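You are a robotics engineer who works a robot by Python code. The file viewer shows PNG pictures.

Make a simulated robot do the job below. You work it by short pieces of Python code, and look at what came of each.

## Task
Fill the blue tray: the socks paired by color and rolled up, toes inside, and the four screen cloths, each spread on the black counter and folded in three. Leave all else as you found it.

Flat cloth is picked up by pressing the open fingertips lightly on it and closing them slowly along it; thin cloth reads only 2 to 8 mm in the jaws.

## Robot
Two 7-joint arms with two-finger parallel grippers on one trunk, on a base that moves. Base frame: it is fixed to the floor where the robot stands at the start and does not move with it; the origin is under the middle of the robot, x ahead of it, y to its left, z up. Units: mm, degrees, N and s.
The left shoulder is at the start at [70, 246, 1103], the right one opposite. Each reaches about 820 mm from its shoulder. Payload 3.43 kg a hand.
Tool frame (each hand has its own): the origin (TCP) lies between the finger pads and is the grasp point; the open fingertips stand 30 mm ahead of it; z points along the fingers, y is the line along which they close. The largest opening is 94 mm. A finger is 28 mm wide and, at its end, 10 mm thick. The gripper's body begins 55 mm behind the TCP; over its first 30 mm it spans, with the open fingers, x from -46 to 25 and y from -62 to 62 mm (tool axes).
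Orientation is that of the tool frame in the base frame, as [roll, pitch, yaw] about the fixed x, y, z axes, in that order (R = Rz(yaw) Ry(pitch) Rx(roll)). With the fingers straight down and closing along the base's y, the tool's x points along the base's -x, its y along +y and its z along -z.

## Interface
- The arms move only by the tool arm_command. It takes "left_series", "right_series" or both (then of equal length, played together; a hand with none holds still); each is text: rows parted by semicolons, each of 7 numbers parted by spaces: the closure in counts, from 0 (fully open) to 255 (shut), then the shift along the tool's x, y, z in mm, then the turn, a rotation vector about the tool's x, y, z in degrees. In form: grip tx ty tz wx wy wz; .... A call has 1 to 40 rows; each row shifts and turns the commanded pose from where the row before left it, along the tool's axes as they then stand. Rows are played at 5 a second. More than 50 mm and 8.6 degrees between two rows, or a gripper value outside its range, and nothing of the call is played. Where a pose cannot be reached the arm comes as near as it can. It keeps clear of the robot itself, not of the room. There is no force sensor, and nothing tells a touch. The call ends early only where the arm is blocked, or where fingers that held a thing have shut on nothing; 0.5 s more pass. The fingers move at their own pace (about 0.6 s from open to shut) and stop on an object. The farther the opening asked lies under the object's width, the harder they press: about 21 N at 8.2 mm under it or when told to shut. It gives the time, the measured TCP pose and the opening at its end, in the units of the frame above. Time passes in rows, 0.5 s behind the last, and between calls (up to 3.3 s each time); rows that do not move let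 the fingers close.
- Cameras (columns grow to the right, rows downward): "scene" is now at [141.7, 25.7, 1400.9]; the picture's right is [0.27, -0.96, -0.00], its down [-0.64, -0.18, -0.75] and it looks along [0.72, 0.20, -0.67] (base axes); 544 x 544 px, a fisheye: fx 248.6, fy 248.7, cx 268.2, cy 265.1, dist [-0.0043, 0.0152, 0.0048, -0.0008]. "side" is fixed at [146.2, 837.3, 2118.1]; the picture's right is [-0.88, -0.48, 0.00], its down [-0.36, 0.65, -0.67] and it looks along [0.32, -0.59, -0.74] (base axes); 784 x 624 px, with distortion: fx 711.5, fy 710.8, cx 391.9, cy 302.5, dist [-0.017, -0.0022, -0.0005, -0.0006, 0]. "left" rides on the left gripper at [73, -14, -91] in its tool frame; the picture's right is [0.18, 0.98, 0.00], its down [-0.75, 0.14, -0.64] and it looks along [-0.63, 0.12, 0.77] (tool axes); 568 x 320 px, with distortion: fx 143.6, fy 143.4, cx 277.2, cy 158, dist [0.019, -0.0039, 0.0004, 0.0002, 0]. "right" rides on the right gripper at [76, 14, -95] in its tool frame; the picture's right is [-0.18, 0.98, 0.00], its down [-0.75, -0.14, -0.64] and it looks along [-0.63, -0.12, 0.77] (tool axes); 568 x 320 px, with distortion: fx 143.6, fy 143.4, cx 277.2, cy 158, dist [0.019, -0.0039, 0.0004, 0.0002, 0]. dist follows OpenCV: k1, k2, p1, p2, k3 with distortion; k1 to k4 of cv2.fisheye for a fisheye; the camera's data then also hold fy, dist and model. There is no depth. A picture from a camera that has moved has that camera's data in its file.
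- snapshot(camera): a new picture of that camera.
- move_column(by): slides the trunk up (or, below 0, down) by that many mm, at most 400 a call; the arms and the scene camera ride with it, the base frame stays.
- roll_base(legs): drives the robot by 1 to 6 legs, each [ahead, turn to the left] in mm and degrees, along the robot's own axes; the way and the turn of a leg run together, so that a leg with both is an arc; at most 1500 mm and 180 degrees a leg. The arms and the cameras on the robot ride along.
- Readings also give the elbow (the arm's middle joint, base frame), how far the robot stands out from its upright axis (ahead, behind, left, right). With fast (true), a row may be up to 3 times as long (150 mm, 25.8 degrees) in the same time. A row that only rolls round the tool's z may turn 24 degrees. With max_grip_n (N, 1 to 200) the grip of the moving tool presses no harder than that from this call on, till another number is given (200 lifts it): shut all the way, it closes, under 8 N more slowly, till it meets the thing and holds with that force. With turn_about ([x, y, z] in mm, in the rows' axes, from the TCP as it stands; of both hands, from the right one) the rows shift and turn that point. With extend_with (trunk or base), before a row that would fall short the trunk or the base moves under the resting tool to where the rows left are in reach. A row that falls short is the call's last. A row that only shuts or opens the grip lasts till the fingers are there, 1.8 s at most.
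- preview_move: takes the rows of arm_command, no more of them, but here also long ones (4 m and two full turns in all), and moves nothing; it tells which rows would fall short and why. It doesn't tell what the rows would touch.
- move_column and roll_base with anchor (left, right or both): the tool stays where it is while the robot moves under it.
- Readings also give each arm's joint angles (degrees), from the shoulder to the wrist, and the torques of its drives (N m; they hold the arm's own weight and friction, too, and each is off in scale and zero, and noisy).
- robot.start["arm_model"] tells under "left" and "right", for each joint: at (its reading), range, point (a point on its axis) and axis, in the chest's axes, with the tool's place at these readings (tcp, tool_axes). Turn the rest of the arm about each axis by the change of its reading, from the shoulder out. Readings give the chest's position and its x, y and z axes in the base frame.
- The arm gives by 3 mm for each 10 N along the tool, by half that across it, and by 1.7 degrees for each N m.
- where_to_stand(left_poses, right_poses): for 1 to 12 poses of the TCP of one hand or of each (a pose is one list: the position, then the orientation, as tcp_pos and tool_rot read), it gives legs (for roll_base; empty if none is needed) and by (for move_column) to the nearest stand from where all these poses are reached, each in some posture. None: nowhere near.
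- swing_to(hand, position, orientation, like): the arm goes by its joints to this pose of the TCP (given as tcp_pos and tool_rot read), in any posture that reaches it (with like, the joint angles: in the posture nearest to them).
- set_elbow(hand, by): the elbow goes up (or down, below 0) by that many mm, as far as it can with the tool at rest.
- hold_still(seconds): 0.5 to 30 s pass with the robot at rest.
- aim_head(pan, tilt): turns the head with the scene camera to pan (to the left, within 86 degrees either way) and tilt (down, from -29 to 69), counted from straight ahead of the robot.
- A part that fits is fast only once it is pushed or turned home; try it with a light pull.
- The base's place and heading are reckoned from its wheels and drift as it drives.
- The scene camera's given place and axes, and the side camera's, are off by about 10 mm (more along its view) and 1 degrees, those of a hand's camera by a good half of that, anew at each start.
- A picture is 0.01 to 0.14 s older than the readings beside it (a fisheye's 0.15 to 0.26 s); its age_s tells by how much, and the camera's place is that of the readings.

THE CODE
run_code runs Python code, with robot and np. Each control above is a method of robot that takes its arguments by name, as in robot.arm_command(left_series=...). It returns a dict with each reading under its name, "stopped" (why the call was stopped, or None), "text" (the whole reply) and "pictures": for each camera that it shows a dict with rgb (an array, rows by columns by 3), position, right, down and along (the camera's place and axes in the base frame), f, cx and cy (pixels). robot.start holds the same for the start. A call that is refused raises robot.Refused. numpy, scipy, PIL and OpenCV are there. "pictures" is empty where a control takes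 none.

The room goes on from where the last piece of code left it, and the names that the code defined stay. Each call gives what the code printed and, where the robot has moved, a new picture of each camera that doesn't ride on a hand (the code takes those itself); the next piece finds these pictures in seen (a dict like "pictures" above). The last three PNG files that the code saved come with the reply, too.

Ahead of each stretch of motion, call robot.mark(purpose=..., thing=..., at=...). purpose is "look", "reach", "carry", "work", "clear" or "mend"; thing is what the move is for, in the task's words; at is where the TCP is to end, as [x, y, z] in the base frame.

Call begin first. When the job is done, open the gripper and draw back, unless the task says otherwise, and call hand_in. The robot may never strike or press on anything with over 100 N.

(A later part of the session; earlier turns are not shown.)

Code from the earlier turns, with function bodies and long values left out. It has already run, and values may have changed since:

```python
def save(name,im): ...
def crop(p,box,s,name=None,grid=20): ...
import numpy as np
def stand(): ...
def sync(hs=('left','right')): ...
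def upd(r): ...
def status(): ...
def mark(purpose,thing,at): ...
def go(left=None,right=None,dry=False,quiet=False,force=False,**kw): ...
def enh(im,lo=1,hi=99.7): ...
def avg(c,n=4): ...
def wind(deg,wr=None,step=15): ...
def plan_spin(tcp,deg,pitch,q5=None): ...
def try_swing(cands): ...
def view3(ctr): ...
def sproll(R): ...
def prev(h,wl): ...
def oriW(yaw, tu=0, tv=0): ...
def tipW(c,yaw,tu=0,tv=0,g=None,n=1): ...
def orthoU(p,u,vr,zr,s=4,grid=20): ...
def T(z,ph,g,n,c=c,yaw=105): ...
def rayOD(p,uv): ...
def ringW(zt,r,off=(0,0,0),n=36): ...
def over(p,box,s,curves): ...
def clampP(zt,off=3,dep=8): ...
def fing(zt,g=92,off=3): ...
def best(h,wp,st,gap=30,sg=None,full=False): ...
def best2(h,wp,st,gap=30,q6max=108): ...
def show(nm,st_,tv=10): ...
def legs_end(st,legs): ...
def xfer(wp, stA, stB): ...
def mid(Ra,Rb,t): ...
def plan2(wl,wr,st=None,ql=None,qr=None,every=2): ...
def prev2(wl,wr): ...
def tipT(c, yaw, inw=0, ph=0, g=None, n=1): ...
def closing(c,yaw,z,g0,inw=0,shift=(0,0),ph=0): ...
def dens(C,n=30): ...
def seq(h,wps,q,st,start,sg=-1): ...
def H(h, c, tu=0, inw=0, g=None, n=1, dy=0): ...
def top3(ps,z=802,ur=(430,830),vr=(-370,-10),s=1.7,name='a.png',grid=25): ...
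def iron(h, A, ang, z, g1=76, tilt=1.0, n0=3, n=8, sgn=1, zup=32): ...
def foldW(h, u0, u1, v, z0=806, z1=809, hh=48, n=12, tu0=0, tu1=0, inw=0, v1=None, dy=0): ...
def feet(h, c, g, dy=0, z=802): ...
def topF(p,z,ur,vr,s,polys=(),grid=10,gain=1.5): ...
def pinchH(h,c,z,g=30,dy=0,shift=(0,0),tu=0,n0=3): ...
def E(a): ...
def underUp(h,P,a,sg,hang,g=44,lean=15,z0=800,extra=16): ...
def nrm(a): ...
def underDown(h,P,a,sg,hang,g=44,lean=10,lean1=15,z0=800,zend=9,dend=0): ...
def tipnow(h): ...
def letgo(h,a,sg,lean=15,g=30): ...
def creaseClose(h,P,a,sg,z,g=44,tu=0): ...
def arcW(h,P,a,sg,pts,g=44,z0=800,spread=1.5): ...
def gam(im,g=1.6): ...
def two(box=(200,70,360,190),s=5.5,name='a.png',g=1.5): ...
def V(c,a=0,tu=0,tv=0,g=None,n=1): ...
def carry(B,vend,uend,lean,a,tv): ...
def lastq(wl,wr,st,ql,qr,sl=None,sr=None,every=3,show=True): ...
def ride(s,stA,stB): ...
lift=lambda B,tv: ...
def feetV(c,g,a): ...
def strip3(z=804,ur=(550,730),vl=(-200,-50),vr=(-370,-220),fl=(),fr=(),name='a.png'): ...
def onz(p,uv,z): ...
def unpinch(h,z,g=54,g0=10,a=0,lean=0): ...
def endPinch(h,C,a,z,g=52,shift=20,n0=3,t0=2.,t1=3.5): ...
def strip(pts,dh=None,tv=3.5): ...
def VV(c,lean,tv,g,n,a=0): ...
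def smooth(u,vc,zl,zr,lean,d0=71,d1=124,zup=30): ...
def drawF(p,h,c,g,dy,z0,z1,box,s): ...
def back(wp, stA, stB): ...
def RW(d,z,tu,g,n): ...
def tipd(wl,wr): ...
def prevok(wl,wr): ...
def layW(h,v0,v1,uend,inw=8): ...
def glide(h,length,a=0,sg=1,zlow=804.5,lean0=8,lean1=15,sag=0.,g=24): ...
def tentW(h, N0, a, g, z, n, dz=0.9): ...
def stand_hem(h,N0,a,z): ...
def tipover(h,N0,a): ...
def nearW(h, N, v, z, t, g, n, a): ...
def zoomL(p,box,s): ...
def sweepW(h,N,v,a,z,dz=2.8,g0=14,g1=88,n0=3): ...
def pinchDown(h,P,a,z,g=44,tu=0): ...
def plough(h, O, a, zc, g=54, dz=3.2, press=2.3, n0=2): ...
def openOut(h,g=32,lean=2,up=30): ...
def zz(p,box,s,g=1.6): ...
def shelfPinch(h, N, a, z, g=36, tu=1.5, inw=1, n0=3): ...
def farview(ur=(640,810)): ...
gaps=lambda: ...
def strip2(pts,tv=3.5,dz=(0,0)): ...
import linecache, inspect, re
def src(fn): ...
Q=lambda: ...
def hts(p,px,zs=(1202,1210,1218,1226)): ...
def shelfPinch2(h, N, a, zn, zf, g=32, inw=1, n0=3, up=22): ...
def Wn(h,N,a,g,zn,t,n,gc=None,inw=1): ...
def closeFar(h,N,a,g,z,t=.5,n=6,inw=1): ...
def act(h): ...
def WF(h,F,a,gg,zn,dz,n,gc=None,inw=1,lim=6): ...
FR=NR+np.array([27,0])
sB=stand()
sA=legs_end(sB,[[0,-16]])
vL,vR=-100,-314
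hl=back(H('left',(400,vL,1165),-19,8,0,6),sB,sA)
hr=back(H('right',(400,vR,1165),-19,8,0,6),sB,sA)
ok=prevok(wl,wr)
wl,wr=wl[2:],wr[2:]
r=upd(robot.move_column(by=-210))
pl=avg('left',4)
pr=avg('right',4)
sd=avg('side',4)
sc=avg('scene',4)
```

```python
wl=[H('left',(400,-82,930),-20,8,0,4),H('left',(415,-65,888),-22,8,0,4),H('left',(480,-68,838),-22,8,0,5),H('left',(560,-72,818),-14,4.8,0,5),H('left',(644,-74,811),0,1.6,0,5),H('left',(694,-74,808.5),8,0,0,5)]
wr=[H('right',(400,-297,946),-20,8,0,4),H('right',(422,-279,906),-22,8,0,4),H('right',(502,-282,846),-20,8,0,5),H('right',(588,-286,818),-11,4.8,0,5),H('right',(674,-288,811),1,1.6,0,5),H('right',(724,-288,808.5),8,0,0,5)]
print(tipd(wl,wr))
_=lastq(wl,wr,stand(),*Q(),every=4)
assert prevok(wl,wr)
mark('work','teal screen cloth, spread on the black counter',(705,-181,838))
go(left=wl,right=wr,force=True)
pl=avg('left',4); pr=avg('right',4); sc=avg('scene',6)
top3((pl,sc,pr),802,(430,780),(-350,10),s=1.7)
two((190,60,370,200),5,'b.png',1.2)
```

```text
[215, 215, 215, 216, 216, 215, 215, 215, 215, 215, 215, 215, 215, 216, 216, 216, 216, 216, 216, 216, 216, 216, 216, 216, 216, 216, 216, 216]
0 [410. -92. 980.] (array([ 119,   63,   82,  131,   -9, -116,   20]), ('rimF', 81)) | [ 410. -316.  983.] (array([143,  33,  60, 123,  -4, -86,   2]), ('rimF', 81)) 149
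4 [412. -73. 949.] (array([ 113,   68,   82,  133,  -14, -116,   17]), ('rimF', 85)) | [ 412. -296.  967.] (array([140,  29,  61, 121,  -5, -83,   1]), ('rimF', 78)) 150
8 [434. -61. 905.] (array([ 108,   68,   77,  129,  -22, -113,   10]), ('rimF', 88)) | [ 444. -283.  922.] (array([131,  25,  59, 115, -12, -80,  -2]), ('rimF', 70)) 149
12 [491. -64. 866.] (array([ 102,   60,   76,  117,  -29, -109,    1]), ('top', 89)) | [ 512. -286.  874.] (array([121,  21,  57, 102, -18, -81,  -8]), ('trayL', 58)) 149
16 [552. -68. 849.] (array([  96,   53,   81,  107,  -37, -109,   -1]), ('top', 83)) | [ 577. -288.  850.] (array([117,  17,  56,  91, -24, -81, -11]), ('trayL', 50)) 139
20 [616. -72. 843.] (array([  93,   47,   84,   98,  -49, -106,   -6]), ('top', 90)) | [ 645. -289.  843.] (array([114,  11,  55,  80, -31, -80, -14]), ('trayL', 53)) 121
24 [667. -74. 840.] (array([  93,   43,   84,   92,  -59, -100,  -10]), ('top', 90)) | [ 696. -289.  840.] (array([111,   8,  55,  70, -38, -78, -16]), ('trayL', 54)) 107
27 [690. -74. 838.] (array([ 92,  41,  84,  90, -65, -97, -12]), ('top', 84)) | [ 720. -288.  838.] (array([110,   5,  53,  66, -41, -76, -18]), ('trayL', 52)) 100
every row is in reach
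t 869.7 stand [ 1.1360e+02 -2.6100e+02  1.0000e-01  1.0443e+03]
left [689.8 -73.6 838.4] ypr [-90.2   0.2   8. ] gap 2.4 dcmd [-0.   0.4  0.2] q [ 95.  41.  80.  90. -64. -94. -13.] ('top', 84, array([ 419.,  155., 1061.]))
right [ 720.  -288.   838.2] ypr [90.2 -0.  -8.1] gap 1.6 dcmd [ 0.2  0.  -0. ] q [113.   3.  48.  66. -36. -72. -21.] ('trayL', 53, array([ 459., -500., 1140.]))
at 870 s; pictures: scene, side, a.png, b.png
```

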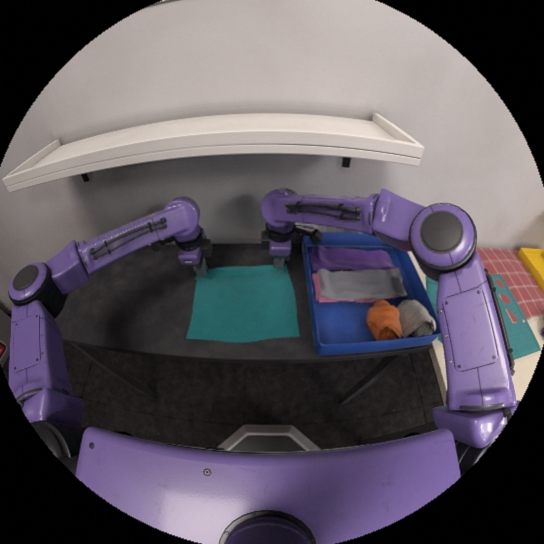

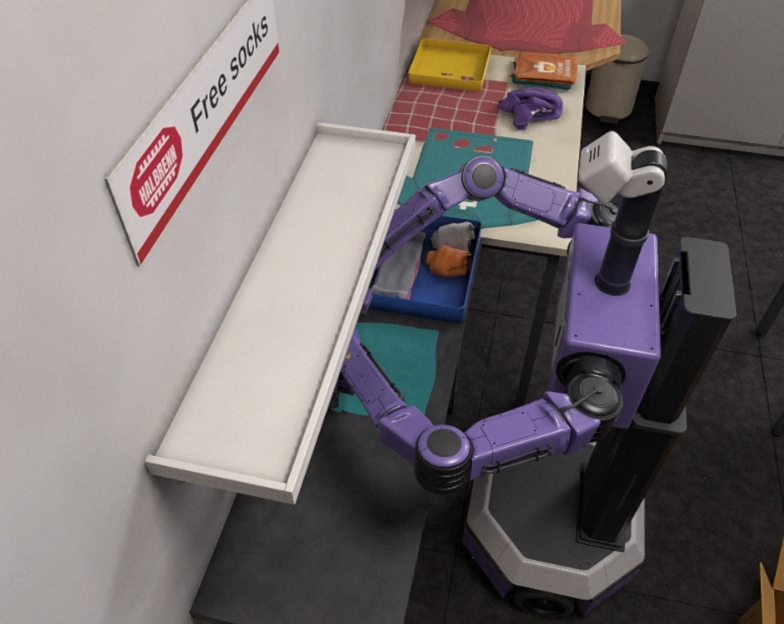

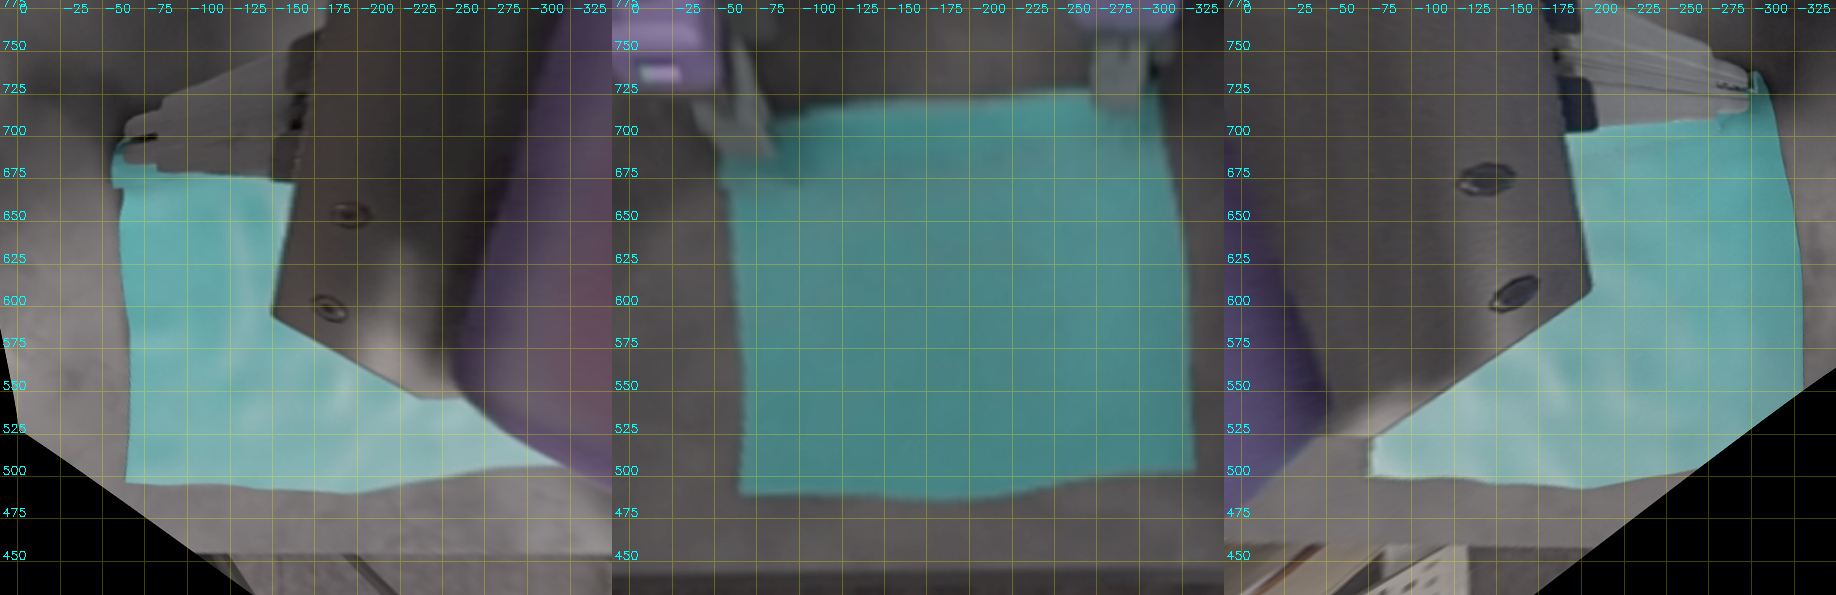

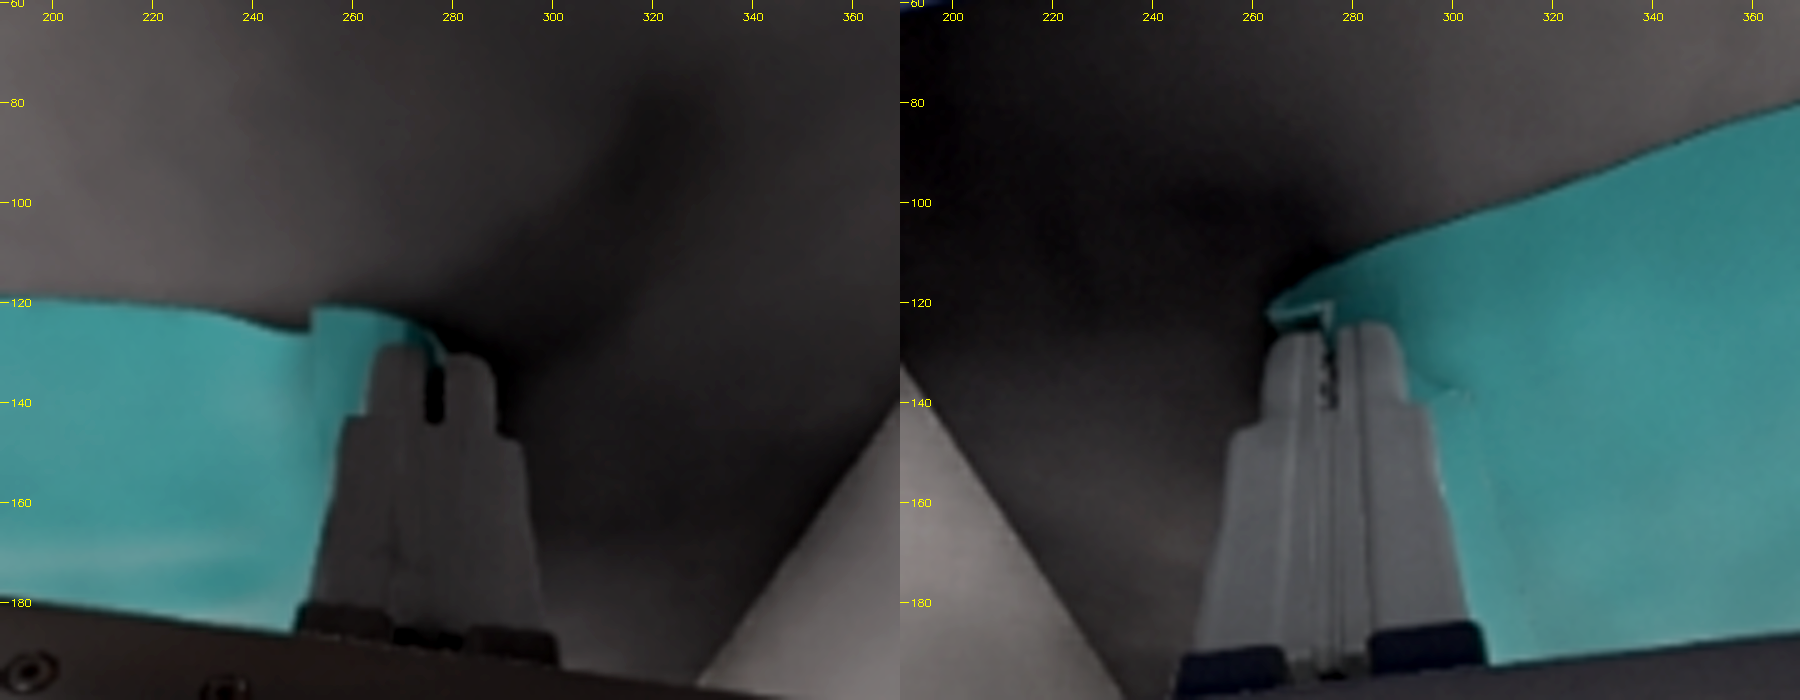

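```python
wl=[H('left',(699,-74,808),2,0,26,2),H('left',(699,-74,836),2,0,30,3),H('left',(664,-78,838),3,0,16,3)]
wr=[H('right',(729,-288,808),2,0,26,2),H('right',(729,-288,836),2,0,30,3),H('right',(692,-288,838),3,0,16,3)]
assert go(left=wl,right=wr,dry=True)
go(left=wl,right=wr)
pl=avg('left',6); pr=avg('right',6); sc=avg('scene',8)
save('a.png',np.hstack([gam(enh(topF(pl,802,(620,790),(-180,-30),5.5,gain=1.0),.5,99.7),1.3),gam(enh(topF(pr,802,(620,790),(-345,-195),5.5,gain=1.0),.5,99.7),1.3)]))
two((200,70,370,195),5.5,'b.png',g=1.3)
save('c.png',gam(enh(crop(sc,(175,245,310,355),10),.5,99.7),1.2))
```

```text
left step [16.2  3. ] added 0 left rows 8 bad [] clear (('shelf', 65), 7) margin 51.0 J4 maxdq 5.0 qend [  97.   42.   83.   93.  -55. -103.   -8.] elb [ 415.  159. 1071.]
right step [17.  3.] added 0 right rows 8 bad [] clear (('rimF', 37), 6) margin 23.0 J2 maxdq 7.0 qend [117.   5.  51.  71. -30. -79. -18.] elb [ 451. -511. 1160.]
t 871.8 stand [ 1.138e+02 -2.611e+02  1.000e-01  1.044e+03]
left [662.1 -78.2 867.9] ypr [-90.2  -0.1   3.2] gap 16.5 dcmd [-0.3 -0.2 -0.1] q [ 100.   42.   79.   93.  -54. -101.   -9.] ('shelf', 65, array([ 415.,  159., 1079.]))
right [ 690.5 -288.5  867.4] ypr [90.   0.  -3.1] gap 15.7 dcmd [ 0.1 -0.5 -0.6] q [118.   5.  49.  71. -29. -78. -19.] ('rimF', 36, array([ 450., -509., 1163.]))
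at 872 s; pictures: scene, side, a.png, b.png, c.png
```

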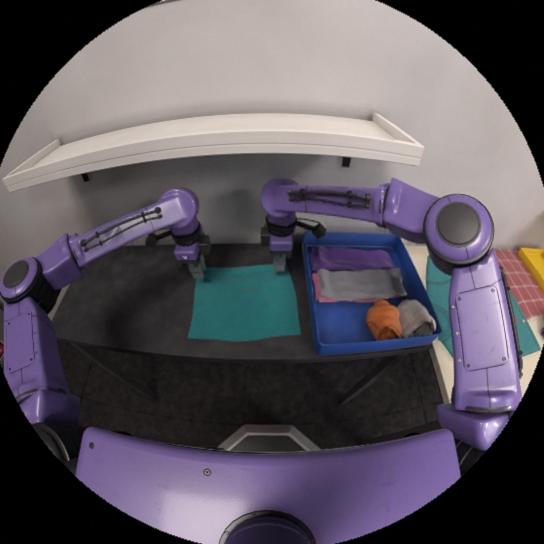

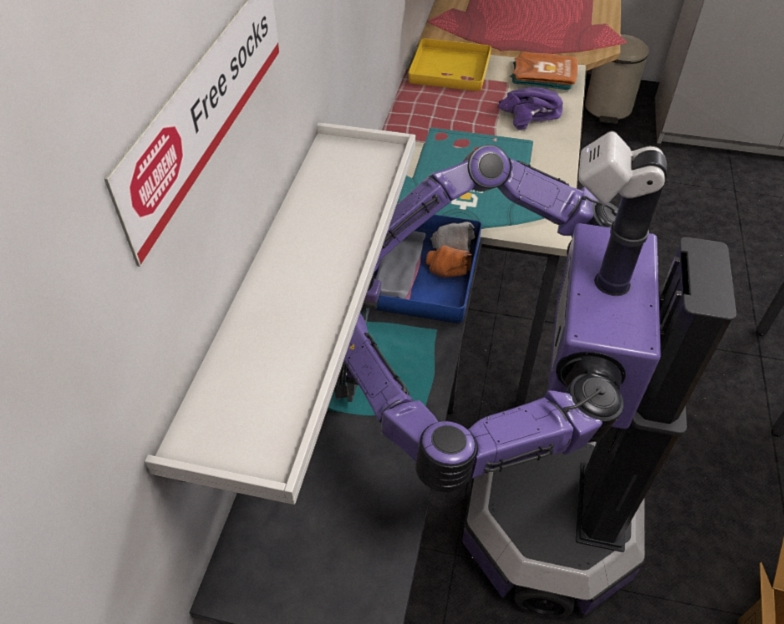

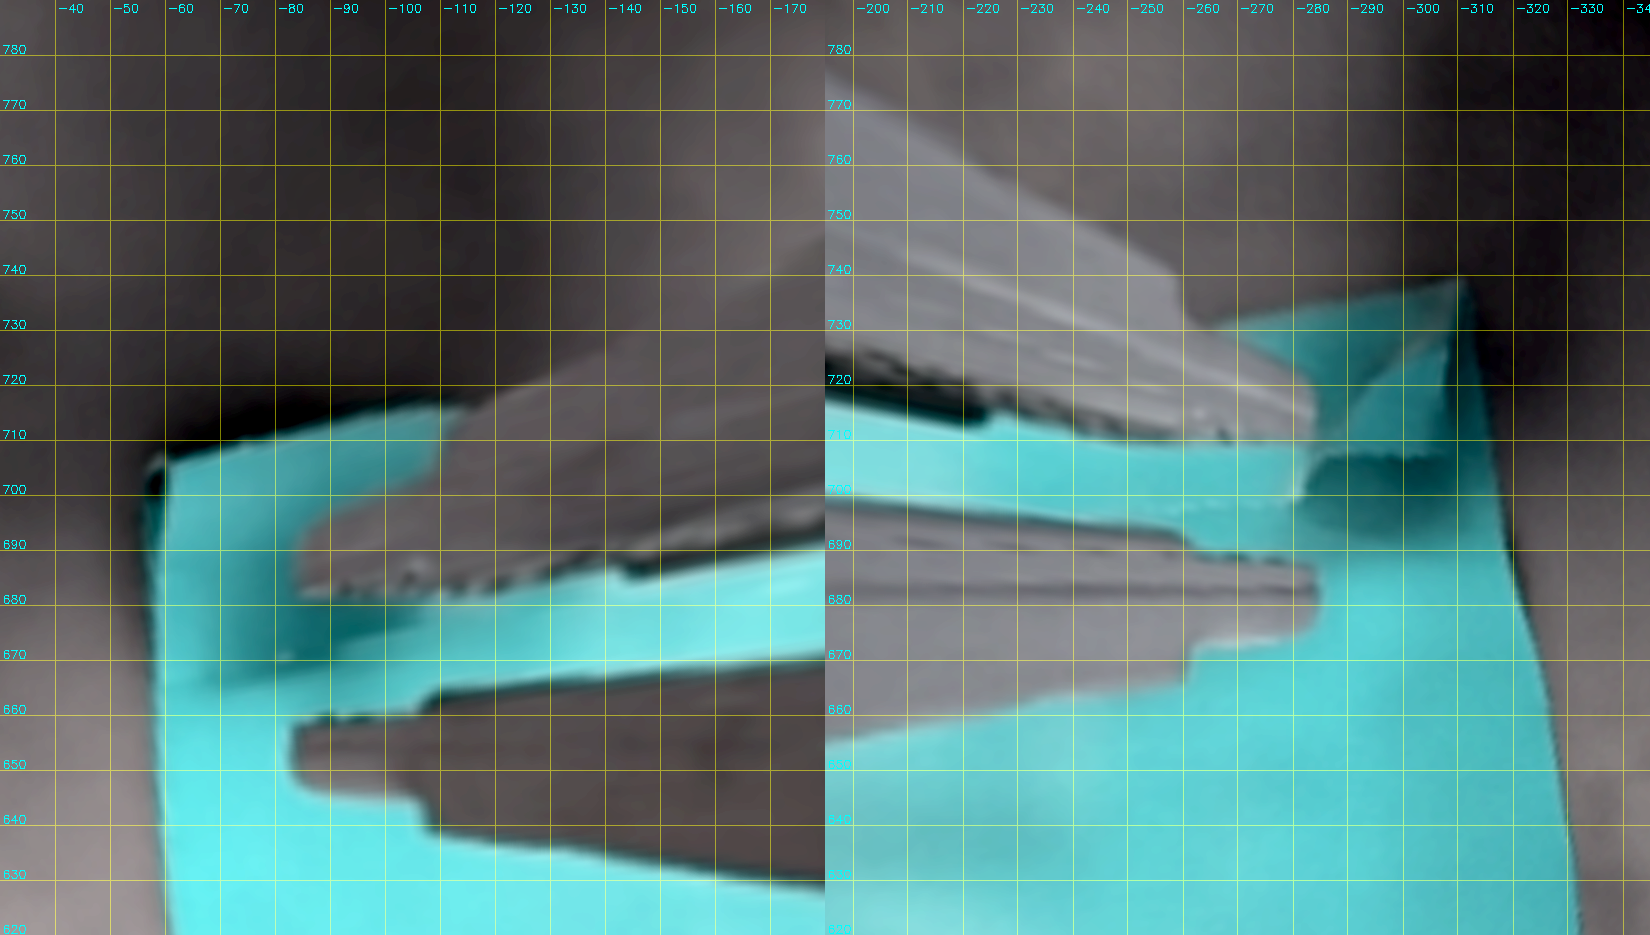

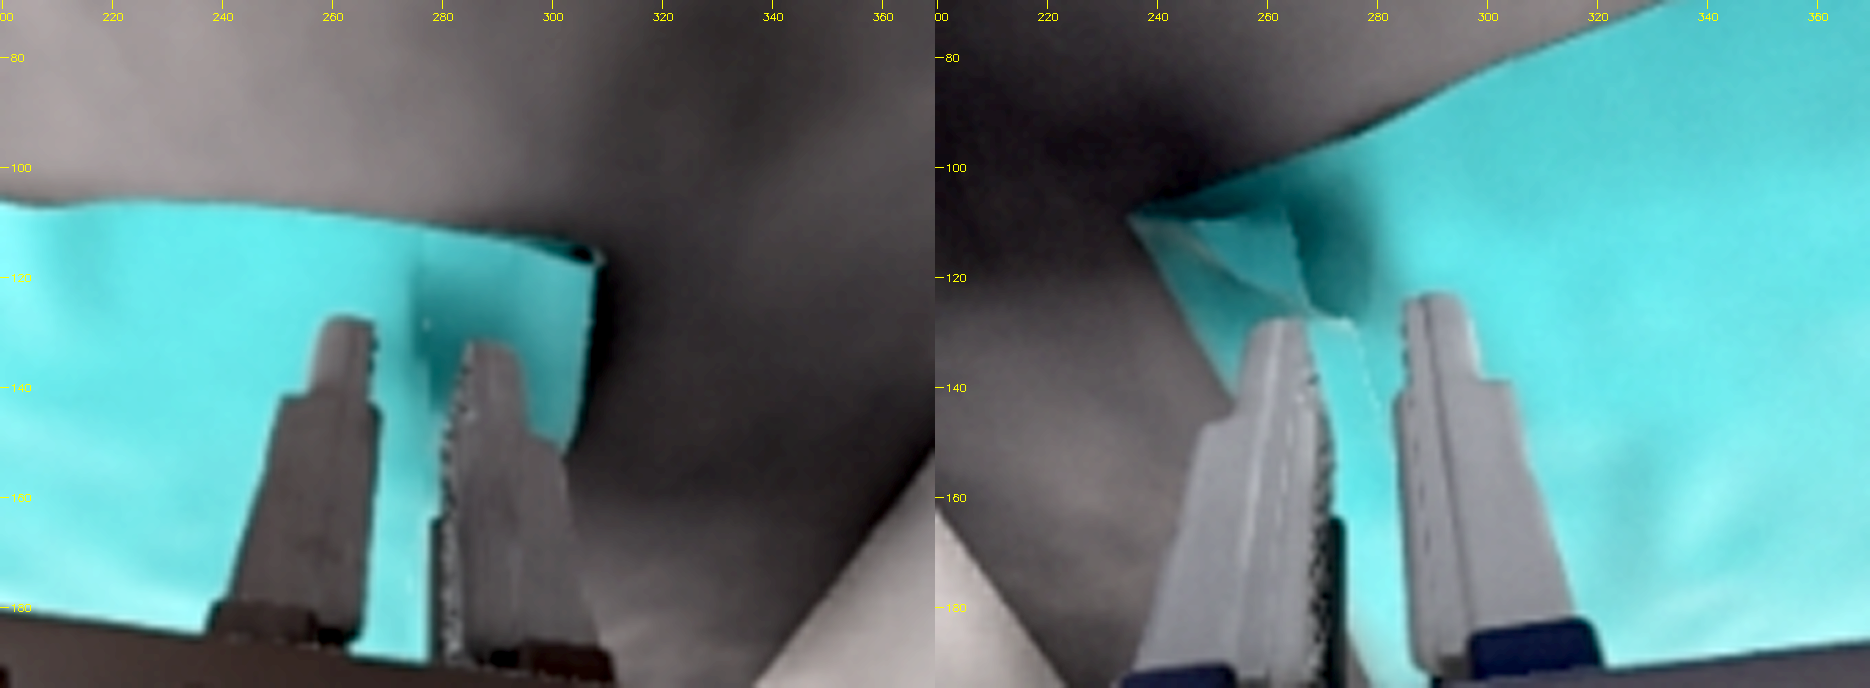

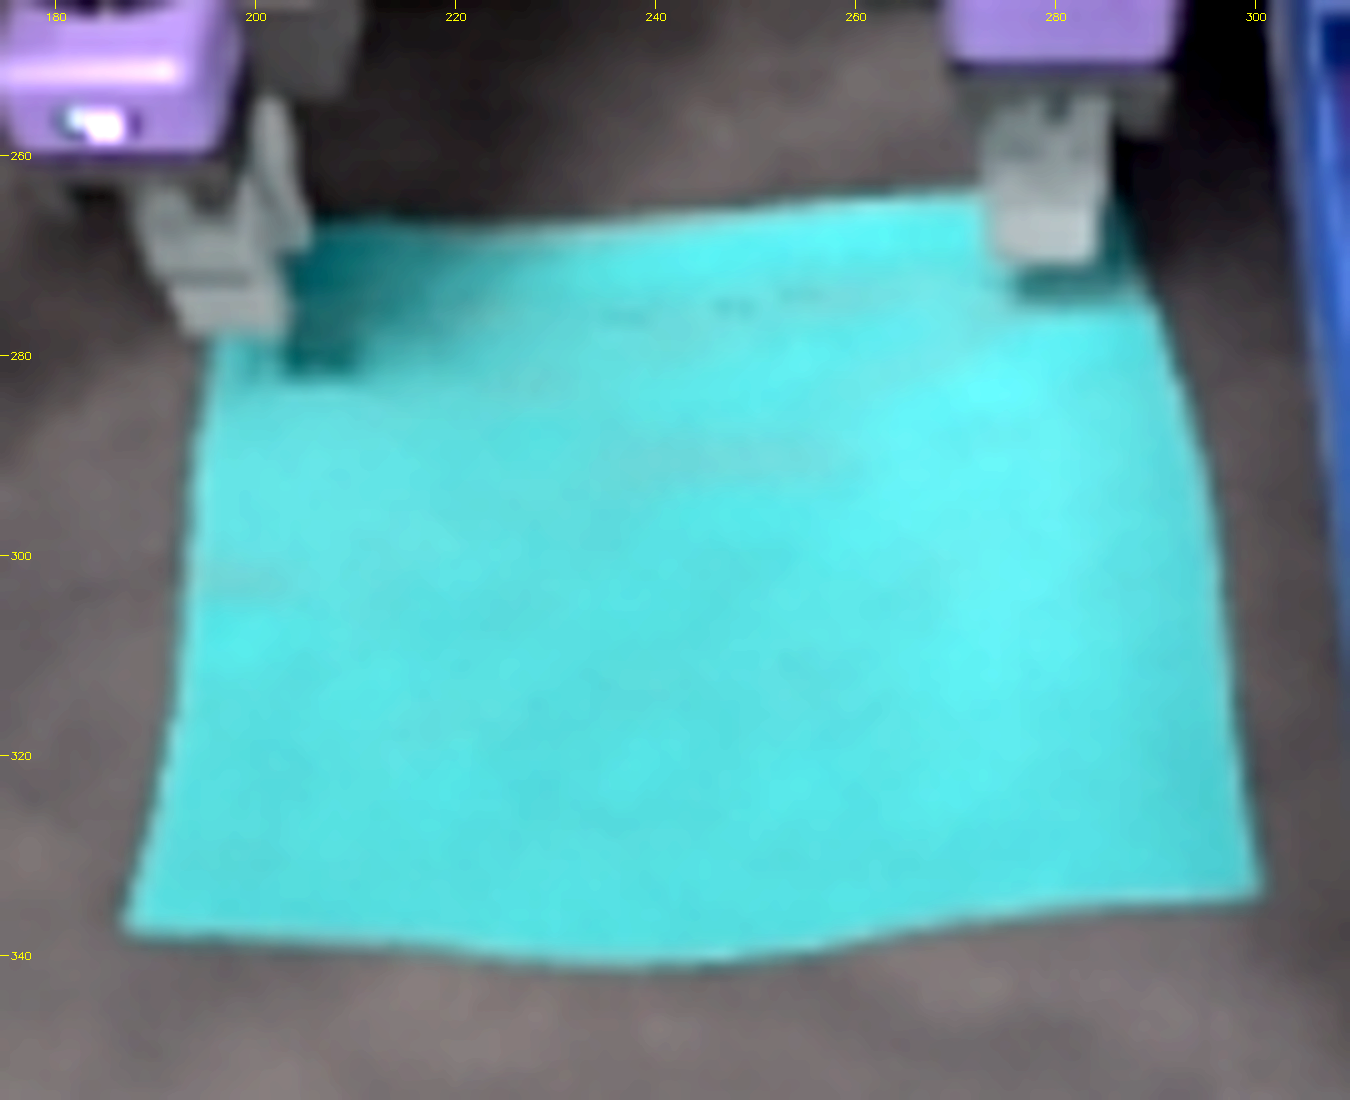

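```python
wl,wr=sweepW('left',640,-80,4,798.7,g1=92),sweepW('right',671,-294,2,799.6,g1=86)
assert go(left=wl,right=wr,dry=True)
mark('work','teal screen cloth (smooth the far edge out)',(700,-185,830))
go(left=wl,right=wr)
pl=avg('left',6); pr=avg('right',6); sc=avg('scene',8)
def farview(ur=(630,800),vl=(-180,-30),vr=(-345,-195)):
    save('a.png',np.hstack([gam(enh(topF(pl,802,ur,vl,5.5,gain=1.0),.5,99.7),1.0),gam(enh(topF(pr,802,ur,vr,5.5,gain=1.0),.5,99.7),1.0)]))
    two((200,70,370,195),5.5,'b.png',g=1.0)
    save('c.png',gam(enh(crop(sc,(175,240,310,355),10),.5,99.9),.8))
farview()
```

```text
left step [15.1  1.8] added 0 left rows 19 bad [] clear (('shelf', 75), 0) margin 43.0 J4 maxdq 3.0 qend [103.  36.  69.  85. -53. -91. -13.] elb [ 429.  135. 1088.]
right step [14.3  1.4] added 0 right rows 19 bad [] clear (('rimF', 41), 0) margin 27.0 J2 maxdq 4.0 qend [108.   4.  53.  62. -33. -82. -23.] elb [ 466. -504. 1118.]
t 876.2 stand [ 1.1270e+02 -2.6110e+02  1.0000e-01  1.0449e+03]
left [684.2 -76.9 831.9] ypr [-86.   -0.    1.4] gap 92.1 dcmd [-0.9 -0.   1.7] q [ 96.  38.  78.  85. -56. -98. -10.] ('top', 83, array([ 427.,  141., 1064.]))
right [ 712.6 -292.1  832.9] ypr [91.8 -0.2 -1.8] gap 85.9 dcmd [-0.5  0.4  1.8] q [110.   2.  50.  62. -30. -80. -24.] ('trayL', 49, array([ 462., -497., 1127.]))
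at 876 s; pictures: scene, side, a.png, b.png, c.png
```

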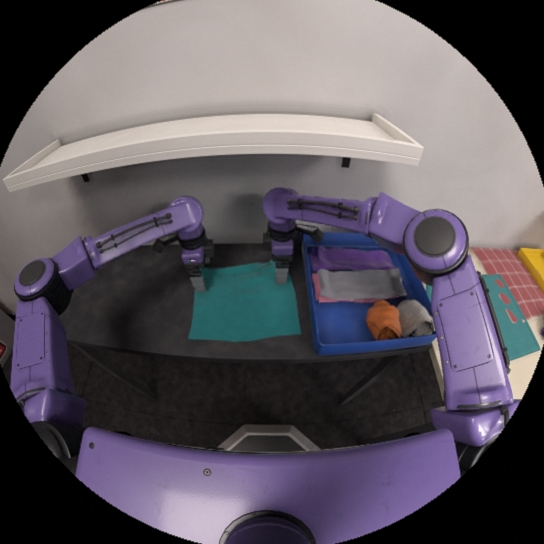

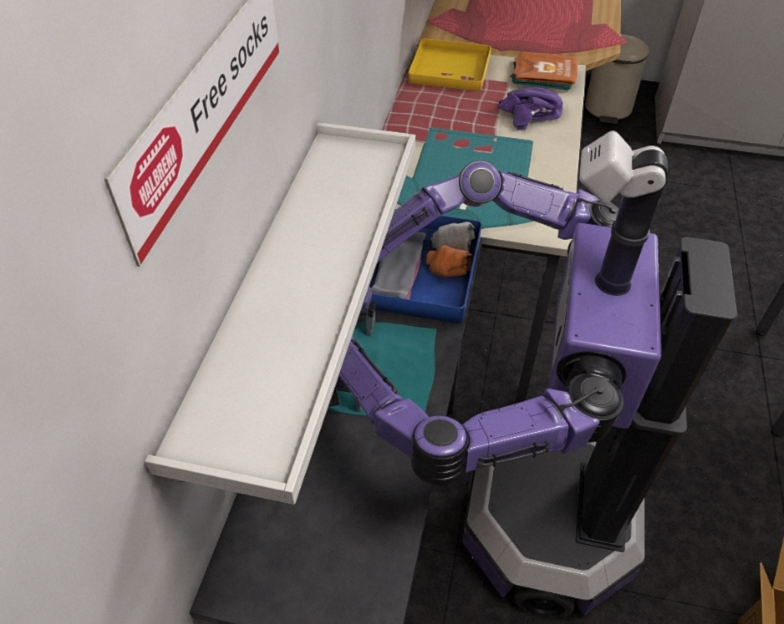

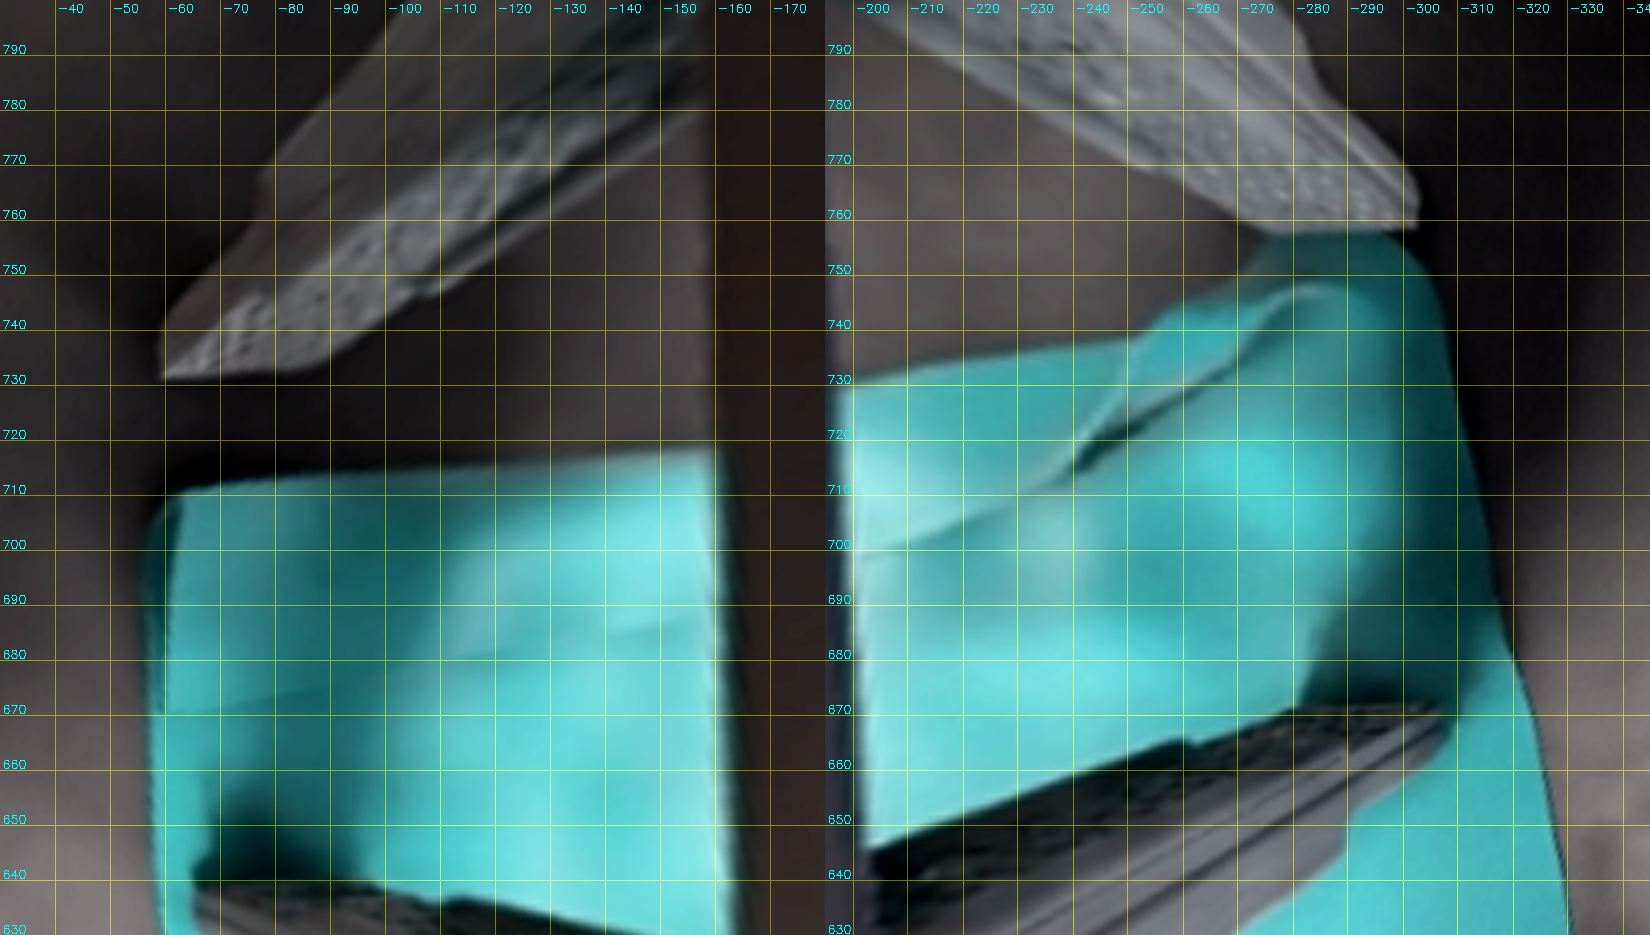

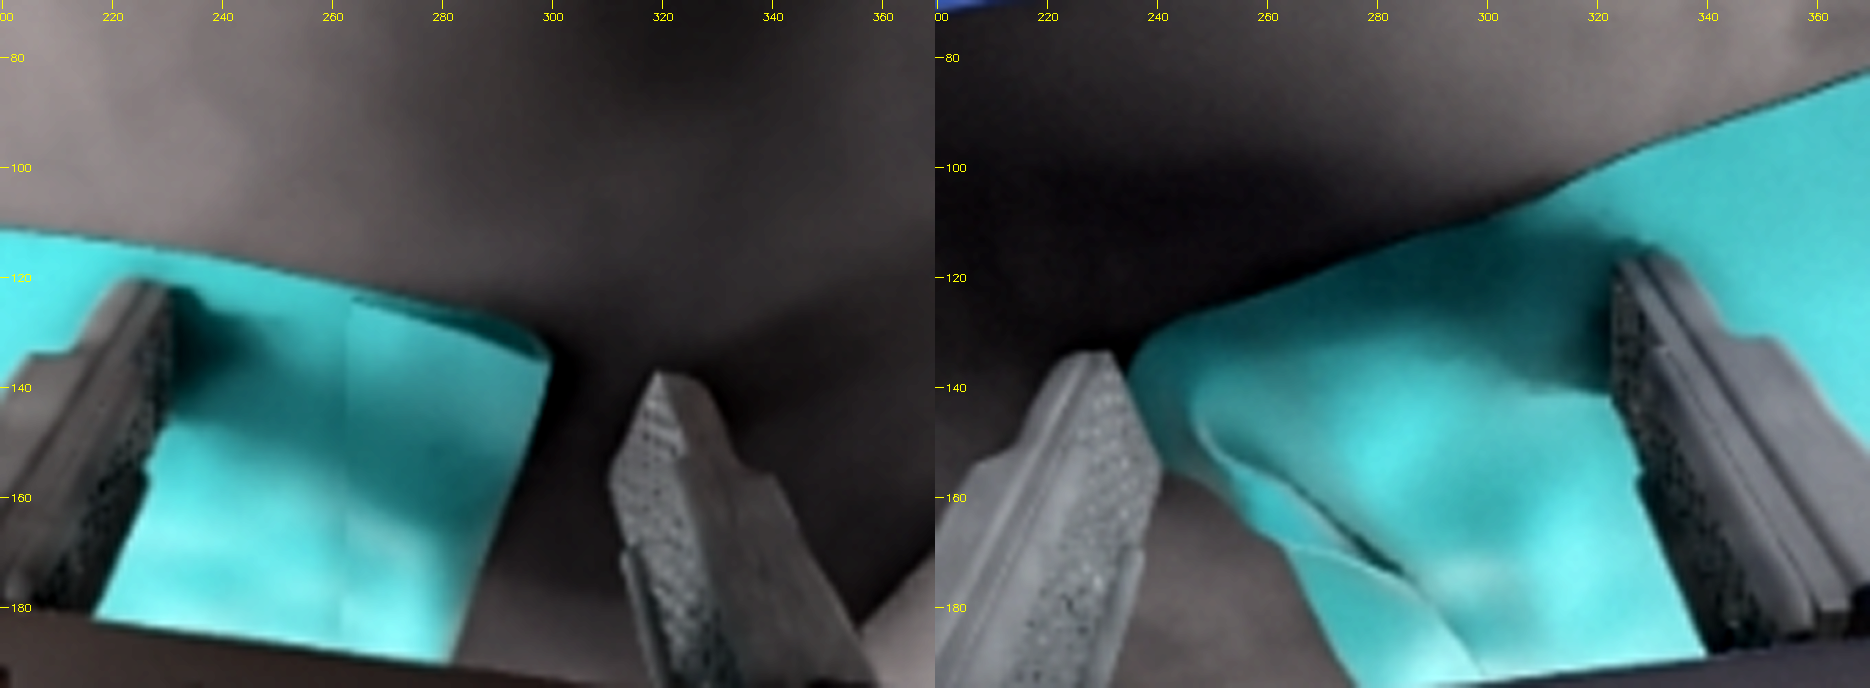

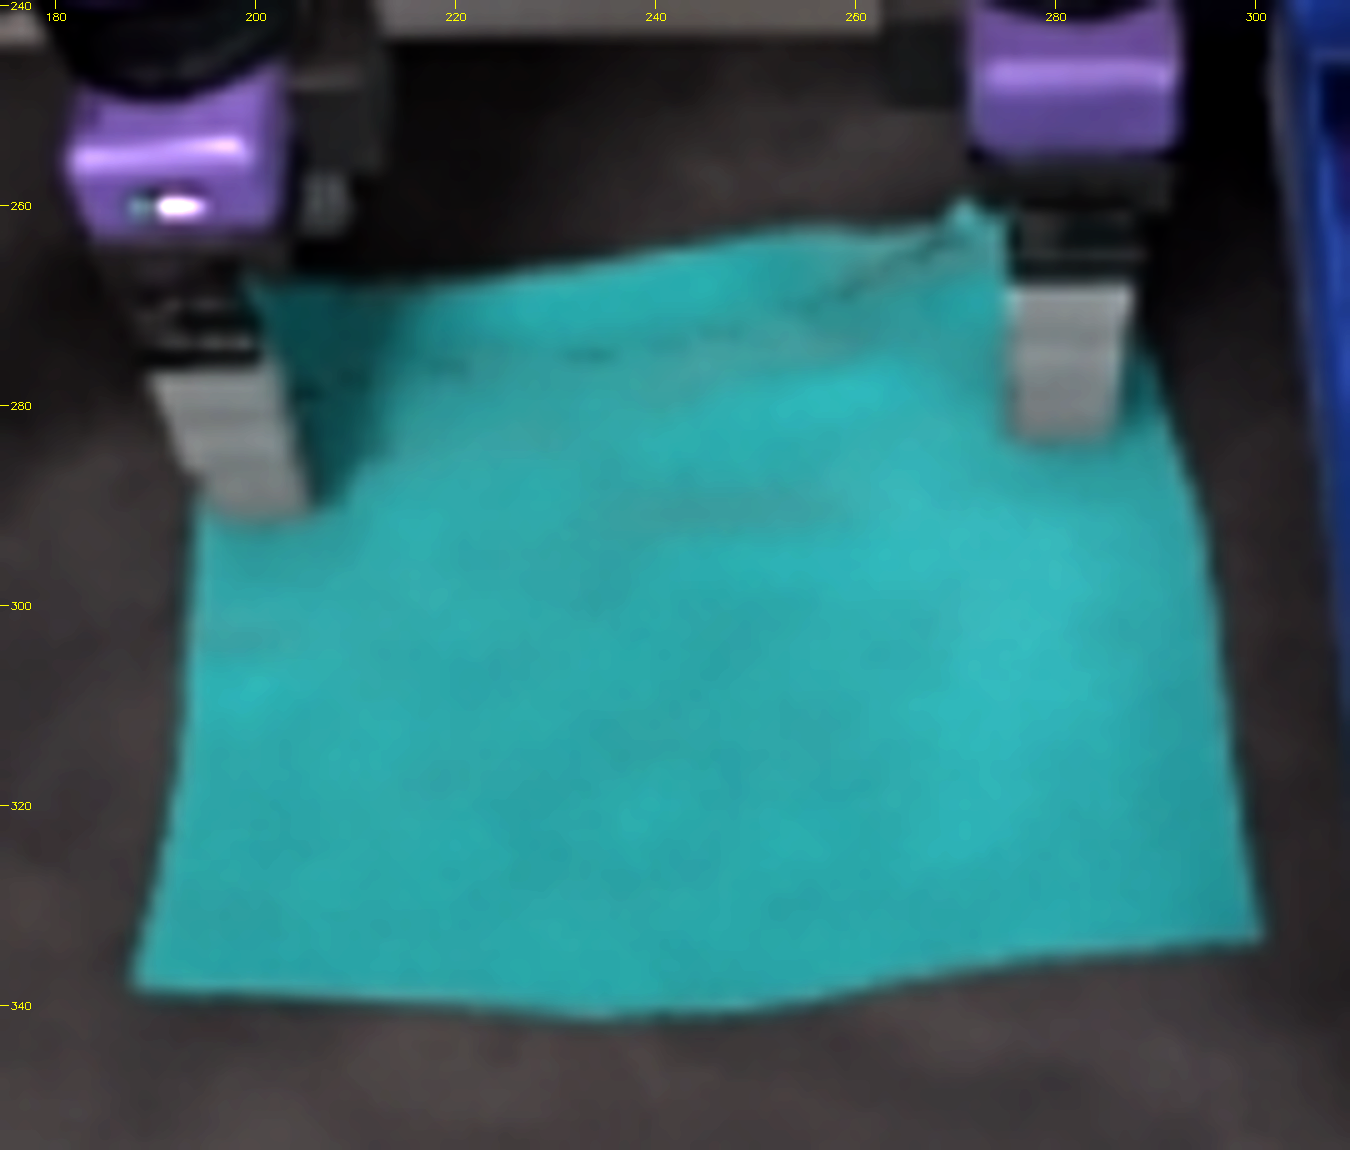

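```python
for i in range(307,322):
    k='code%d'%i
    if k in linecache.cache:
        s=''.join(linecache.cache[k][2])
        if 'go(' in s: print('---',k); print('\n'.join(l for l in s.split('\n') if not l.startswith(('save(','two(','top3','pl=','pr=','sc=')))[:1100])
print(act('left'),act('right'))
```

```text
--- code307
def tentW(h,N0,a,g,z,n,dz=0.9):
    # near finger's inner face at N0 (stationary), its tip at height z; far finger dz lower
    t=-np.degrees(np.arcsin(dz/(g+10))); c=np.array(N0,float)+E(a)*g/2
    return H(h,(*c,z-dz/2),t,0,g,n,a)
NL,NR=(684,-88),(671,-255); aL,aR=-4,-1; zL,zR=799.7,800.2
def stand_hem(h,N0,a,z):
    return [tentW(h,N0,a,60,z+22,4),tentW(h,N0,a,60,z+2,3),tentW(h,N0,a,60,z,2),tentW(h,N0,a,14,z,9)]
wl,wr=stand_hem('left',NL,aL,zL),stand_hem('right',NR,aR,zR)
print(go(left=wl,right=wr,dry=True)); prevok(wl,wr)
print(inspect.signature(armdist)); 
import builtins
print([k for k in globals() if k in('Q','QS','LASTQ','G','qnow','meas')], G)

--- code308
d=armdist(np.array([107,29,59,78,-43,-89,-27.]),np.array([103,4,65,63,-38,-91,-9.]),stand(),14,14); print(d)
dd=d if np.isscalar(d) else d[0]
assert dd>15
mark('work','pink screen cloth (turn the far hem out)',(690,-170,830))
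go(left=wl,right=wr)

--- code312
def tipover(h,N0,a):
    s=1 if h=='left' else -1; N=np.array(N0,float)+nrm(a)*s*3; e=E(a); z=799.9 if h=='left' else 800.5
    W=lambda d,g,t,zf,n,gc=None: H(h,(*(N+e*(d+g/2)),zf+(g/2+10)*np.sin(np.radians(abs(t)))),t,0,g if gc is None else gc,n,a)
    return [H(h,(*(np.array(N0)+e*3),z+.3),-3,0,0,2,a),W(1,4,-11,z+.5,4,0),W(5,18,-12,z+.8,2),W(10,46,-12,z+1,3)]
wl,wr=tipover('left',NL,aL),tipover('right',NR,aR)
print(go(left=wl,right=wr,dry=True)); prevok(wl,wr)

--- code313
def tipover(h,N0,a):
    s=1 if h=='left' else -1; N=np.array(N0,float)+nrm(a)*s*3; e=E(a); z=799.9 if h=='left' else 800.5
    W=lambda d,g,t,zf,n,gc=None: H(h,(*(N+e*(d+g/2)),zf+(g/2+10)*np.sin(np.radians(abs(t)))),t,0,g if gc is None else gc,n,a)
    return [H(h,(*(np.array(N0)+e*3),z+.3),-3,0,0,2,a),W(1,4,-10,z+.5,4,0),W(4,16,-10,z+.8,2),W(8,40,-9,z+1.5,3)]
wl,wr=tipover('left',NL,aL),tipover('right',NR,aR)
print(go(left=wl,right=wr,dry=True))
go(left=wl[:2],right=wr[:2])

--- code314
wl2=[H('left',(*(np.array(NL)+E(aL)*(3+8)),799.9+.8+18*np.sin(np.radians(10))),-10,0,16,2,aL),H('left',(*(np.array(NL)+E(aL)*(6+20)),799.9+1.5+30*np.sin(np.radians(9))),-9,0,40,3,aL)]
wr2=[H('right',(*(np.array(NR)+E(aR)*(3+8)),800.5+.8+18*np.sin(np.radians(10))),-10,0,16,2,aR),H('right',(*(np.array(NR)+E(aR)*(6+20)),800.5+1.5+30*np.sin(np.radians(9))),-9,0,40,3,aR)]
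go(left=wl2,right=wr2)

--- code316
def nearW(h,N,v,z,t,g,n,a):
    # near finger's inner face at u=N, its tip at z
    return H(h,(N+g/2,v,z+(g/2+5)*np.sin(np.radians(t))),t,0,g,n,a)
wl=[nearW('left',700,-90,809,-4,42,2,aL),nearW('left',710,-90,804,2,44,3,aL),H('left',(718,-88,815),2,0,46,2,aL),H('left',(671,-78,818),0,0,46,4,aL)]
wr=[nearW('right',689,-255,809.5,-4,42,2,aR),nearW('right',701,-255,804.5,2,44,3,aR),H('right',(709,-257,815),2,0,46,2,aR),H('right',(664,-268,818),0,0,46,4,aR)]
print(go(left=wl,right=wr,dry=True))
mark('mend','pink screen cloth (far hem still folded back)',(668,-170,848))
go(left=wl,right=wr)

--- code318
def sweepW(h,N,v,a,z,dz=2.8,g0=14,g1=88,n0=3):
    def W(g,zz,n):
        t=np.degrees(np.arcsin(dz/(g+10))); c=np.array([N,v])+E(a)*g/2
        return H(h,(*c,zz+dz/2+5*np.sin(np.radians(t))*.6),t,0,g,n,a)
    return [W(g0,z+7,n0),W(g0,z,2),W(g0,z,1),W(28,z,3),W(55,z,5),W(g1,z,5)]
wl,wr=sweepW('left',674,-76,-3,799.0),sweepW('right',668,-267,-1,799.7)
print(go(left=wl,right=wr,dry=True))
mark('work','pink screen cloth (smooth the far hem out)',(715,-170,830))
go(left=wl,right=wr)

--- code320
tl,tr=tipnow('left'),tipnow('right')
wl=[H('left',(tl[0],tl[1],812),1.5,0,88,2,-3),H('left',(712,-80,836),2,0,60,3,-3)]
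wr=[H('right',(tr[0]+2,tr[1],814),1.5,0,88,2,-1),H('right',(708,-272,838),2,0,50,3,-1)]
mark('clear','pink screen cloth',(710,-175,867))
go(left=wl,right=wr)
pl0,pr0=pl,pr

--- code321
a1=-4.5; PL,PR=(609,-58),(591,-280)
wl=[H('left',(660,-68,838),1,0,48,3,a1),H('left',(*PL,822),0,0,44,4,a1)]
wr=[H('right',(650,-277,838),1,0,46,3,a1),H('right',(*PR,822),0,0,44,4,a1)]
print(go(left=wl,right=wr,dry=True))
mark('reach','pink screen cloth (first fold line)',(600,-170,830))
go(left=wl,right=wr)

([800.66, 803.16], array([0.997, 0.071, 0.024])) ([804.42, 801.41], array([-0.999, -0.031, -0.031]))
at 876 s; pictures: none, as the robot has not moved
```

```python
def Wd(h,N,a,g,zn,dz,n,inw=0):
    t=np.degrees(np.arcsin(dz/(g+10))); return H(h,(*(np.array(N,float)+E(a)*g/2),zn+dz/2),t,inw,g,n,a)
NL=(655,-78); aL=5
wl=[Wd('left',(641,-80),4,90,813,2.5,2),Wd('left',NL,aL,30,812,1.5,3),Wd('left',NL,aL,19,806,1.0,1),Wd('left',NL,aL,19,797.8,.95,2),Wd('left',NL,aL,19,797.8,.95,1),Wd('left',NL,aL,50,797.8,1.0,7)]
assert go(left=wl,dry=True)
mark('mend','teal screen cloth (far hem still turned back at the left)',(700,-75,830))
go(left=wl)
print(act('left'))
pl=avg('left',6); pr=avg('right',6); sc=avg('scene',8)
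farview()
```

```text
left step [8.3 0.4] added 0 left rows 16 bad [] clear (('top', 79), 7) margin 53.0 J4 maxdq 2.0 qend [ 96.  38.  78.  86. -56. -98.  -9.] elb [ 426.  143. 1063.]
t 879.8 stand [ 1.1240e+02 -2.6120e+02  1.0000e-01  1.0446e+03]
left [677.9 -76.3 831.1] ypr [-85.1  -0.2   1. ] gap 50.0 dcmd [-1.5 -0.5  2.8] q [ 96.  39.  78.  86. -56. -98.  -8.] ('top', 82, array([ 425.,  144., 1064.]))
right [ 712.6 -292.   833. ] ypr [91.8 -0.2 -1.9] gap 85.6 dcmd [-0.5  0.6  1.9] q [110.   2.  50.  62. -30. -80. -24.] ('trayL', 49, array([ 462., -497., 1126.]))
([800.58, 801.63], array([0.996, 0.086, 0.017]))
at 880 s; pictures: scene, side, a.png, b.png, c.png
```

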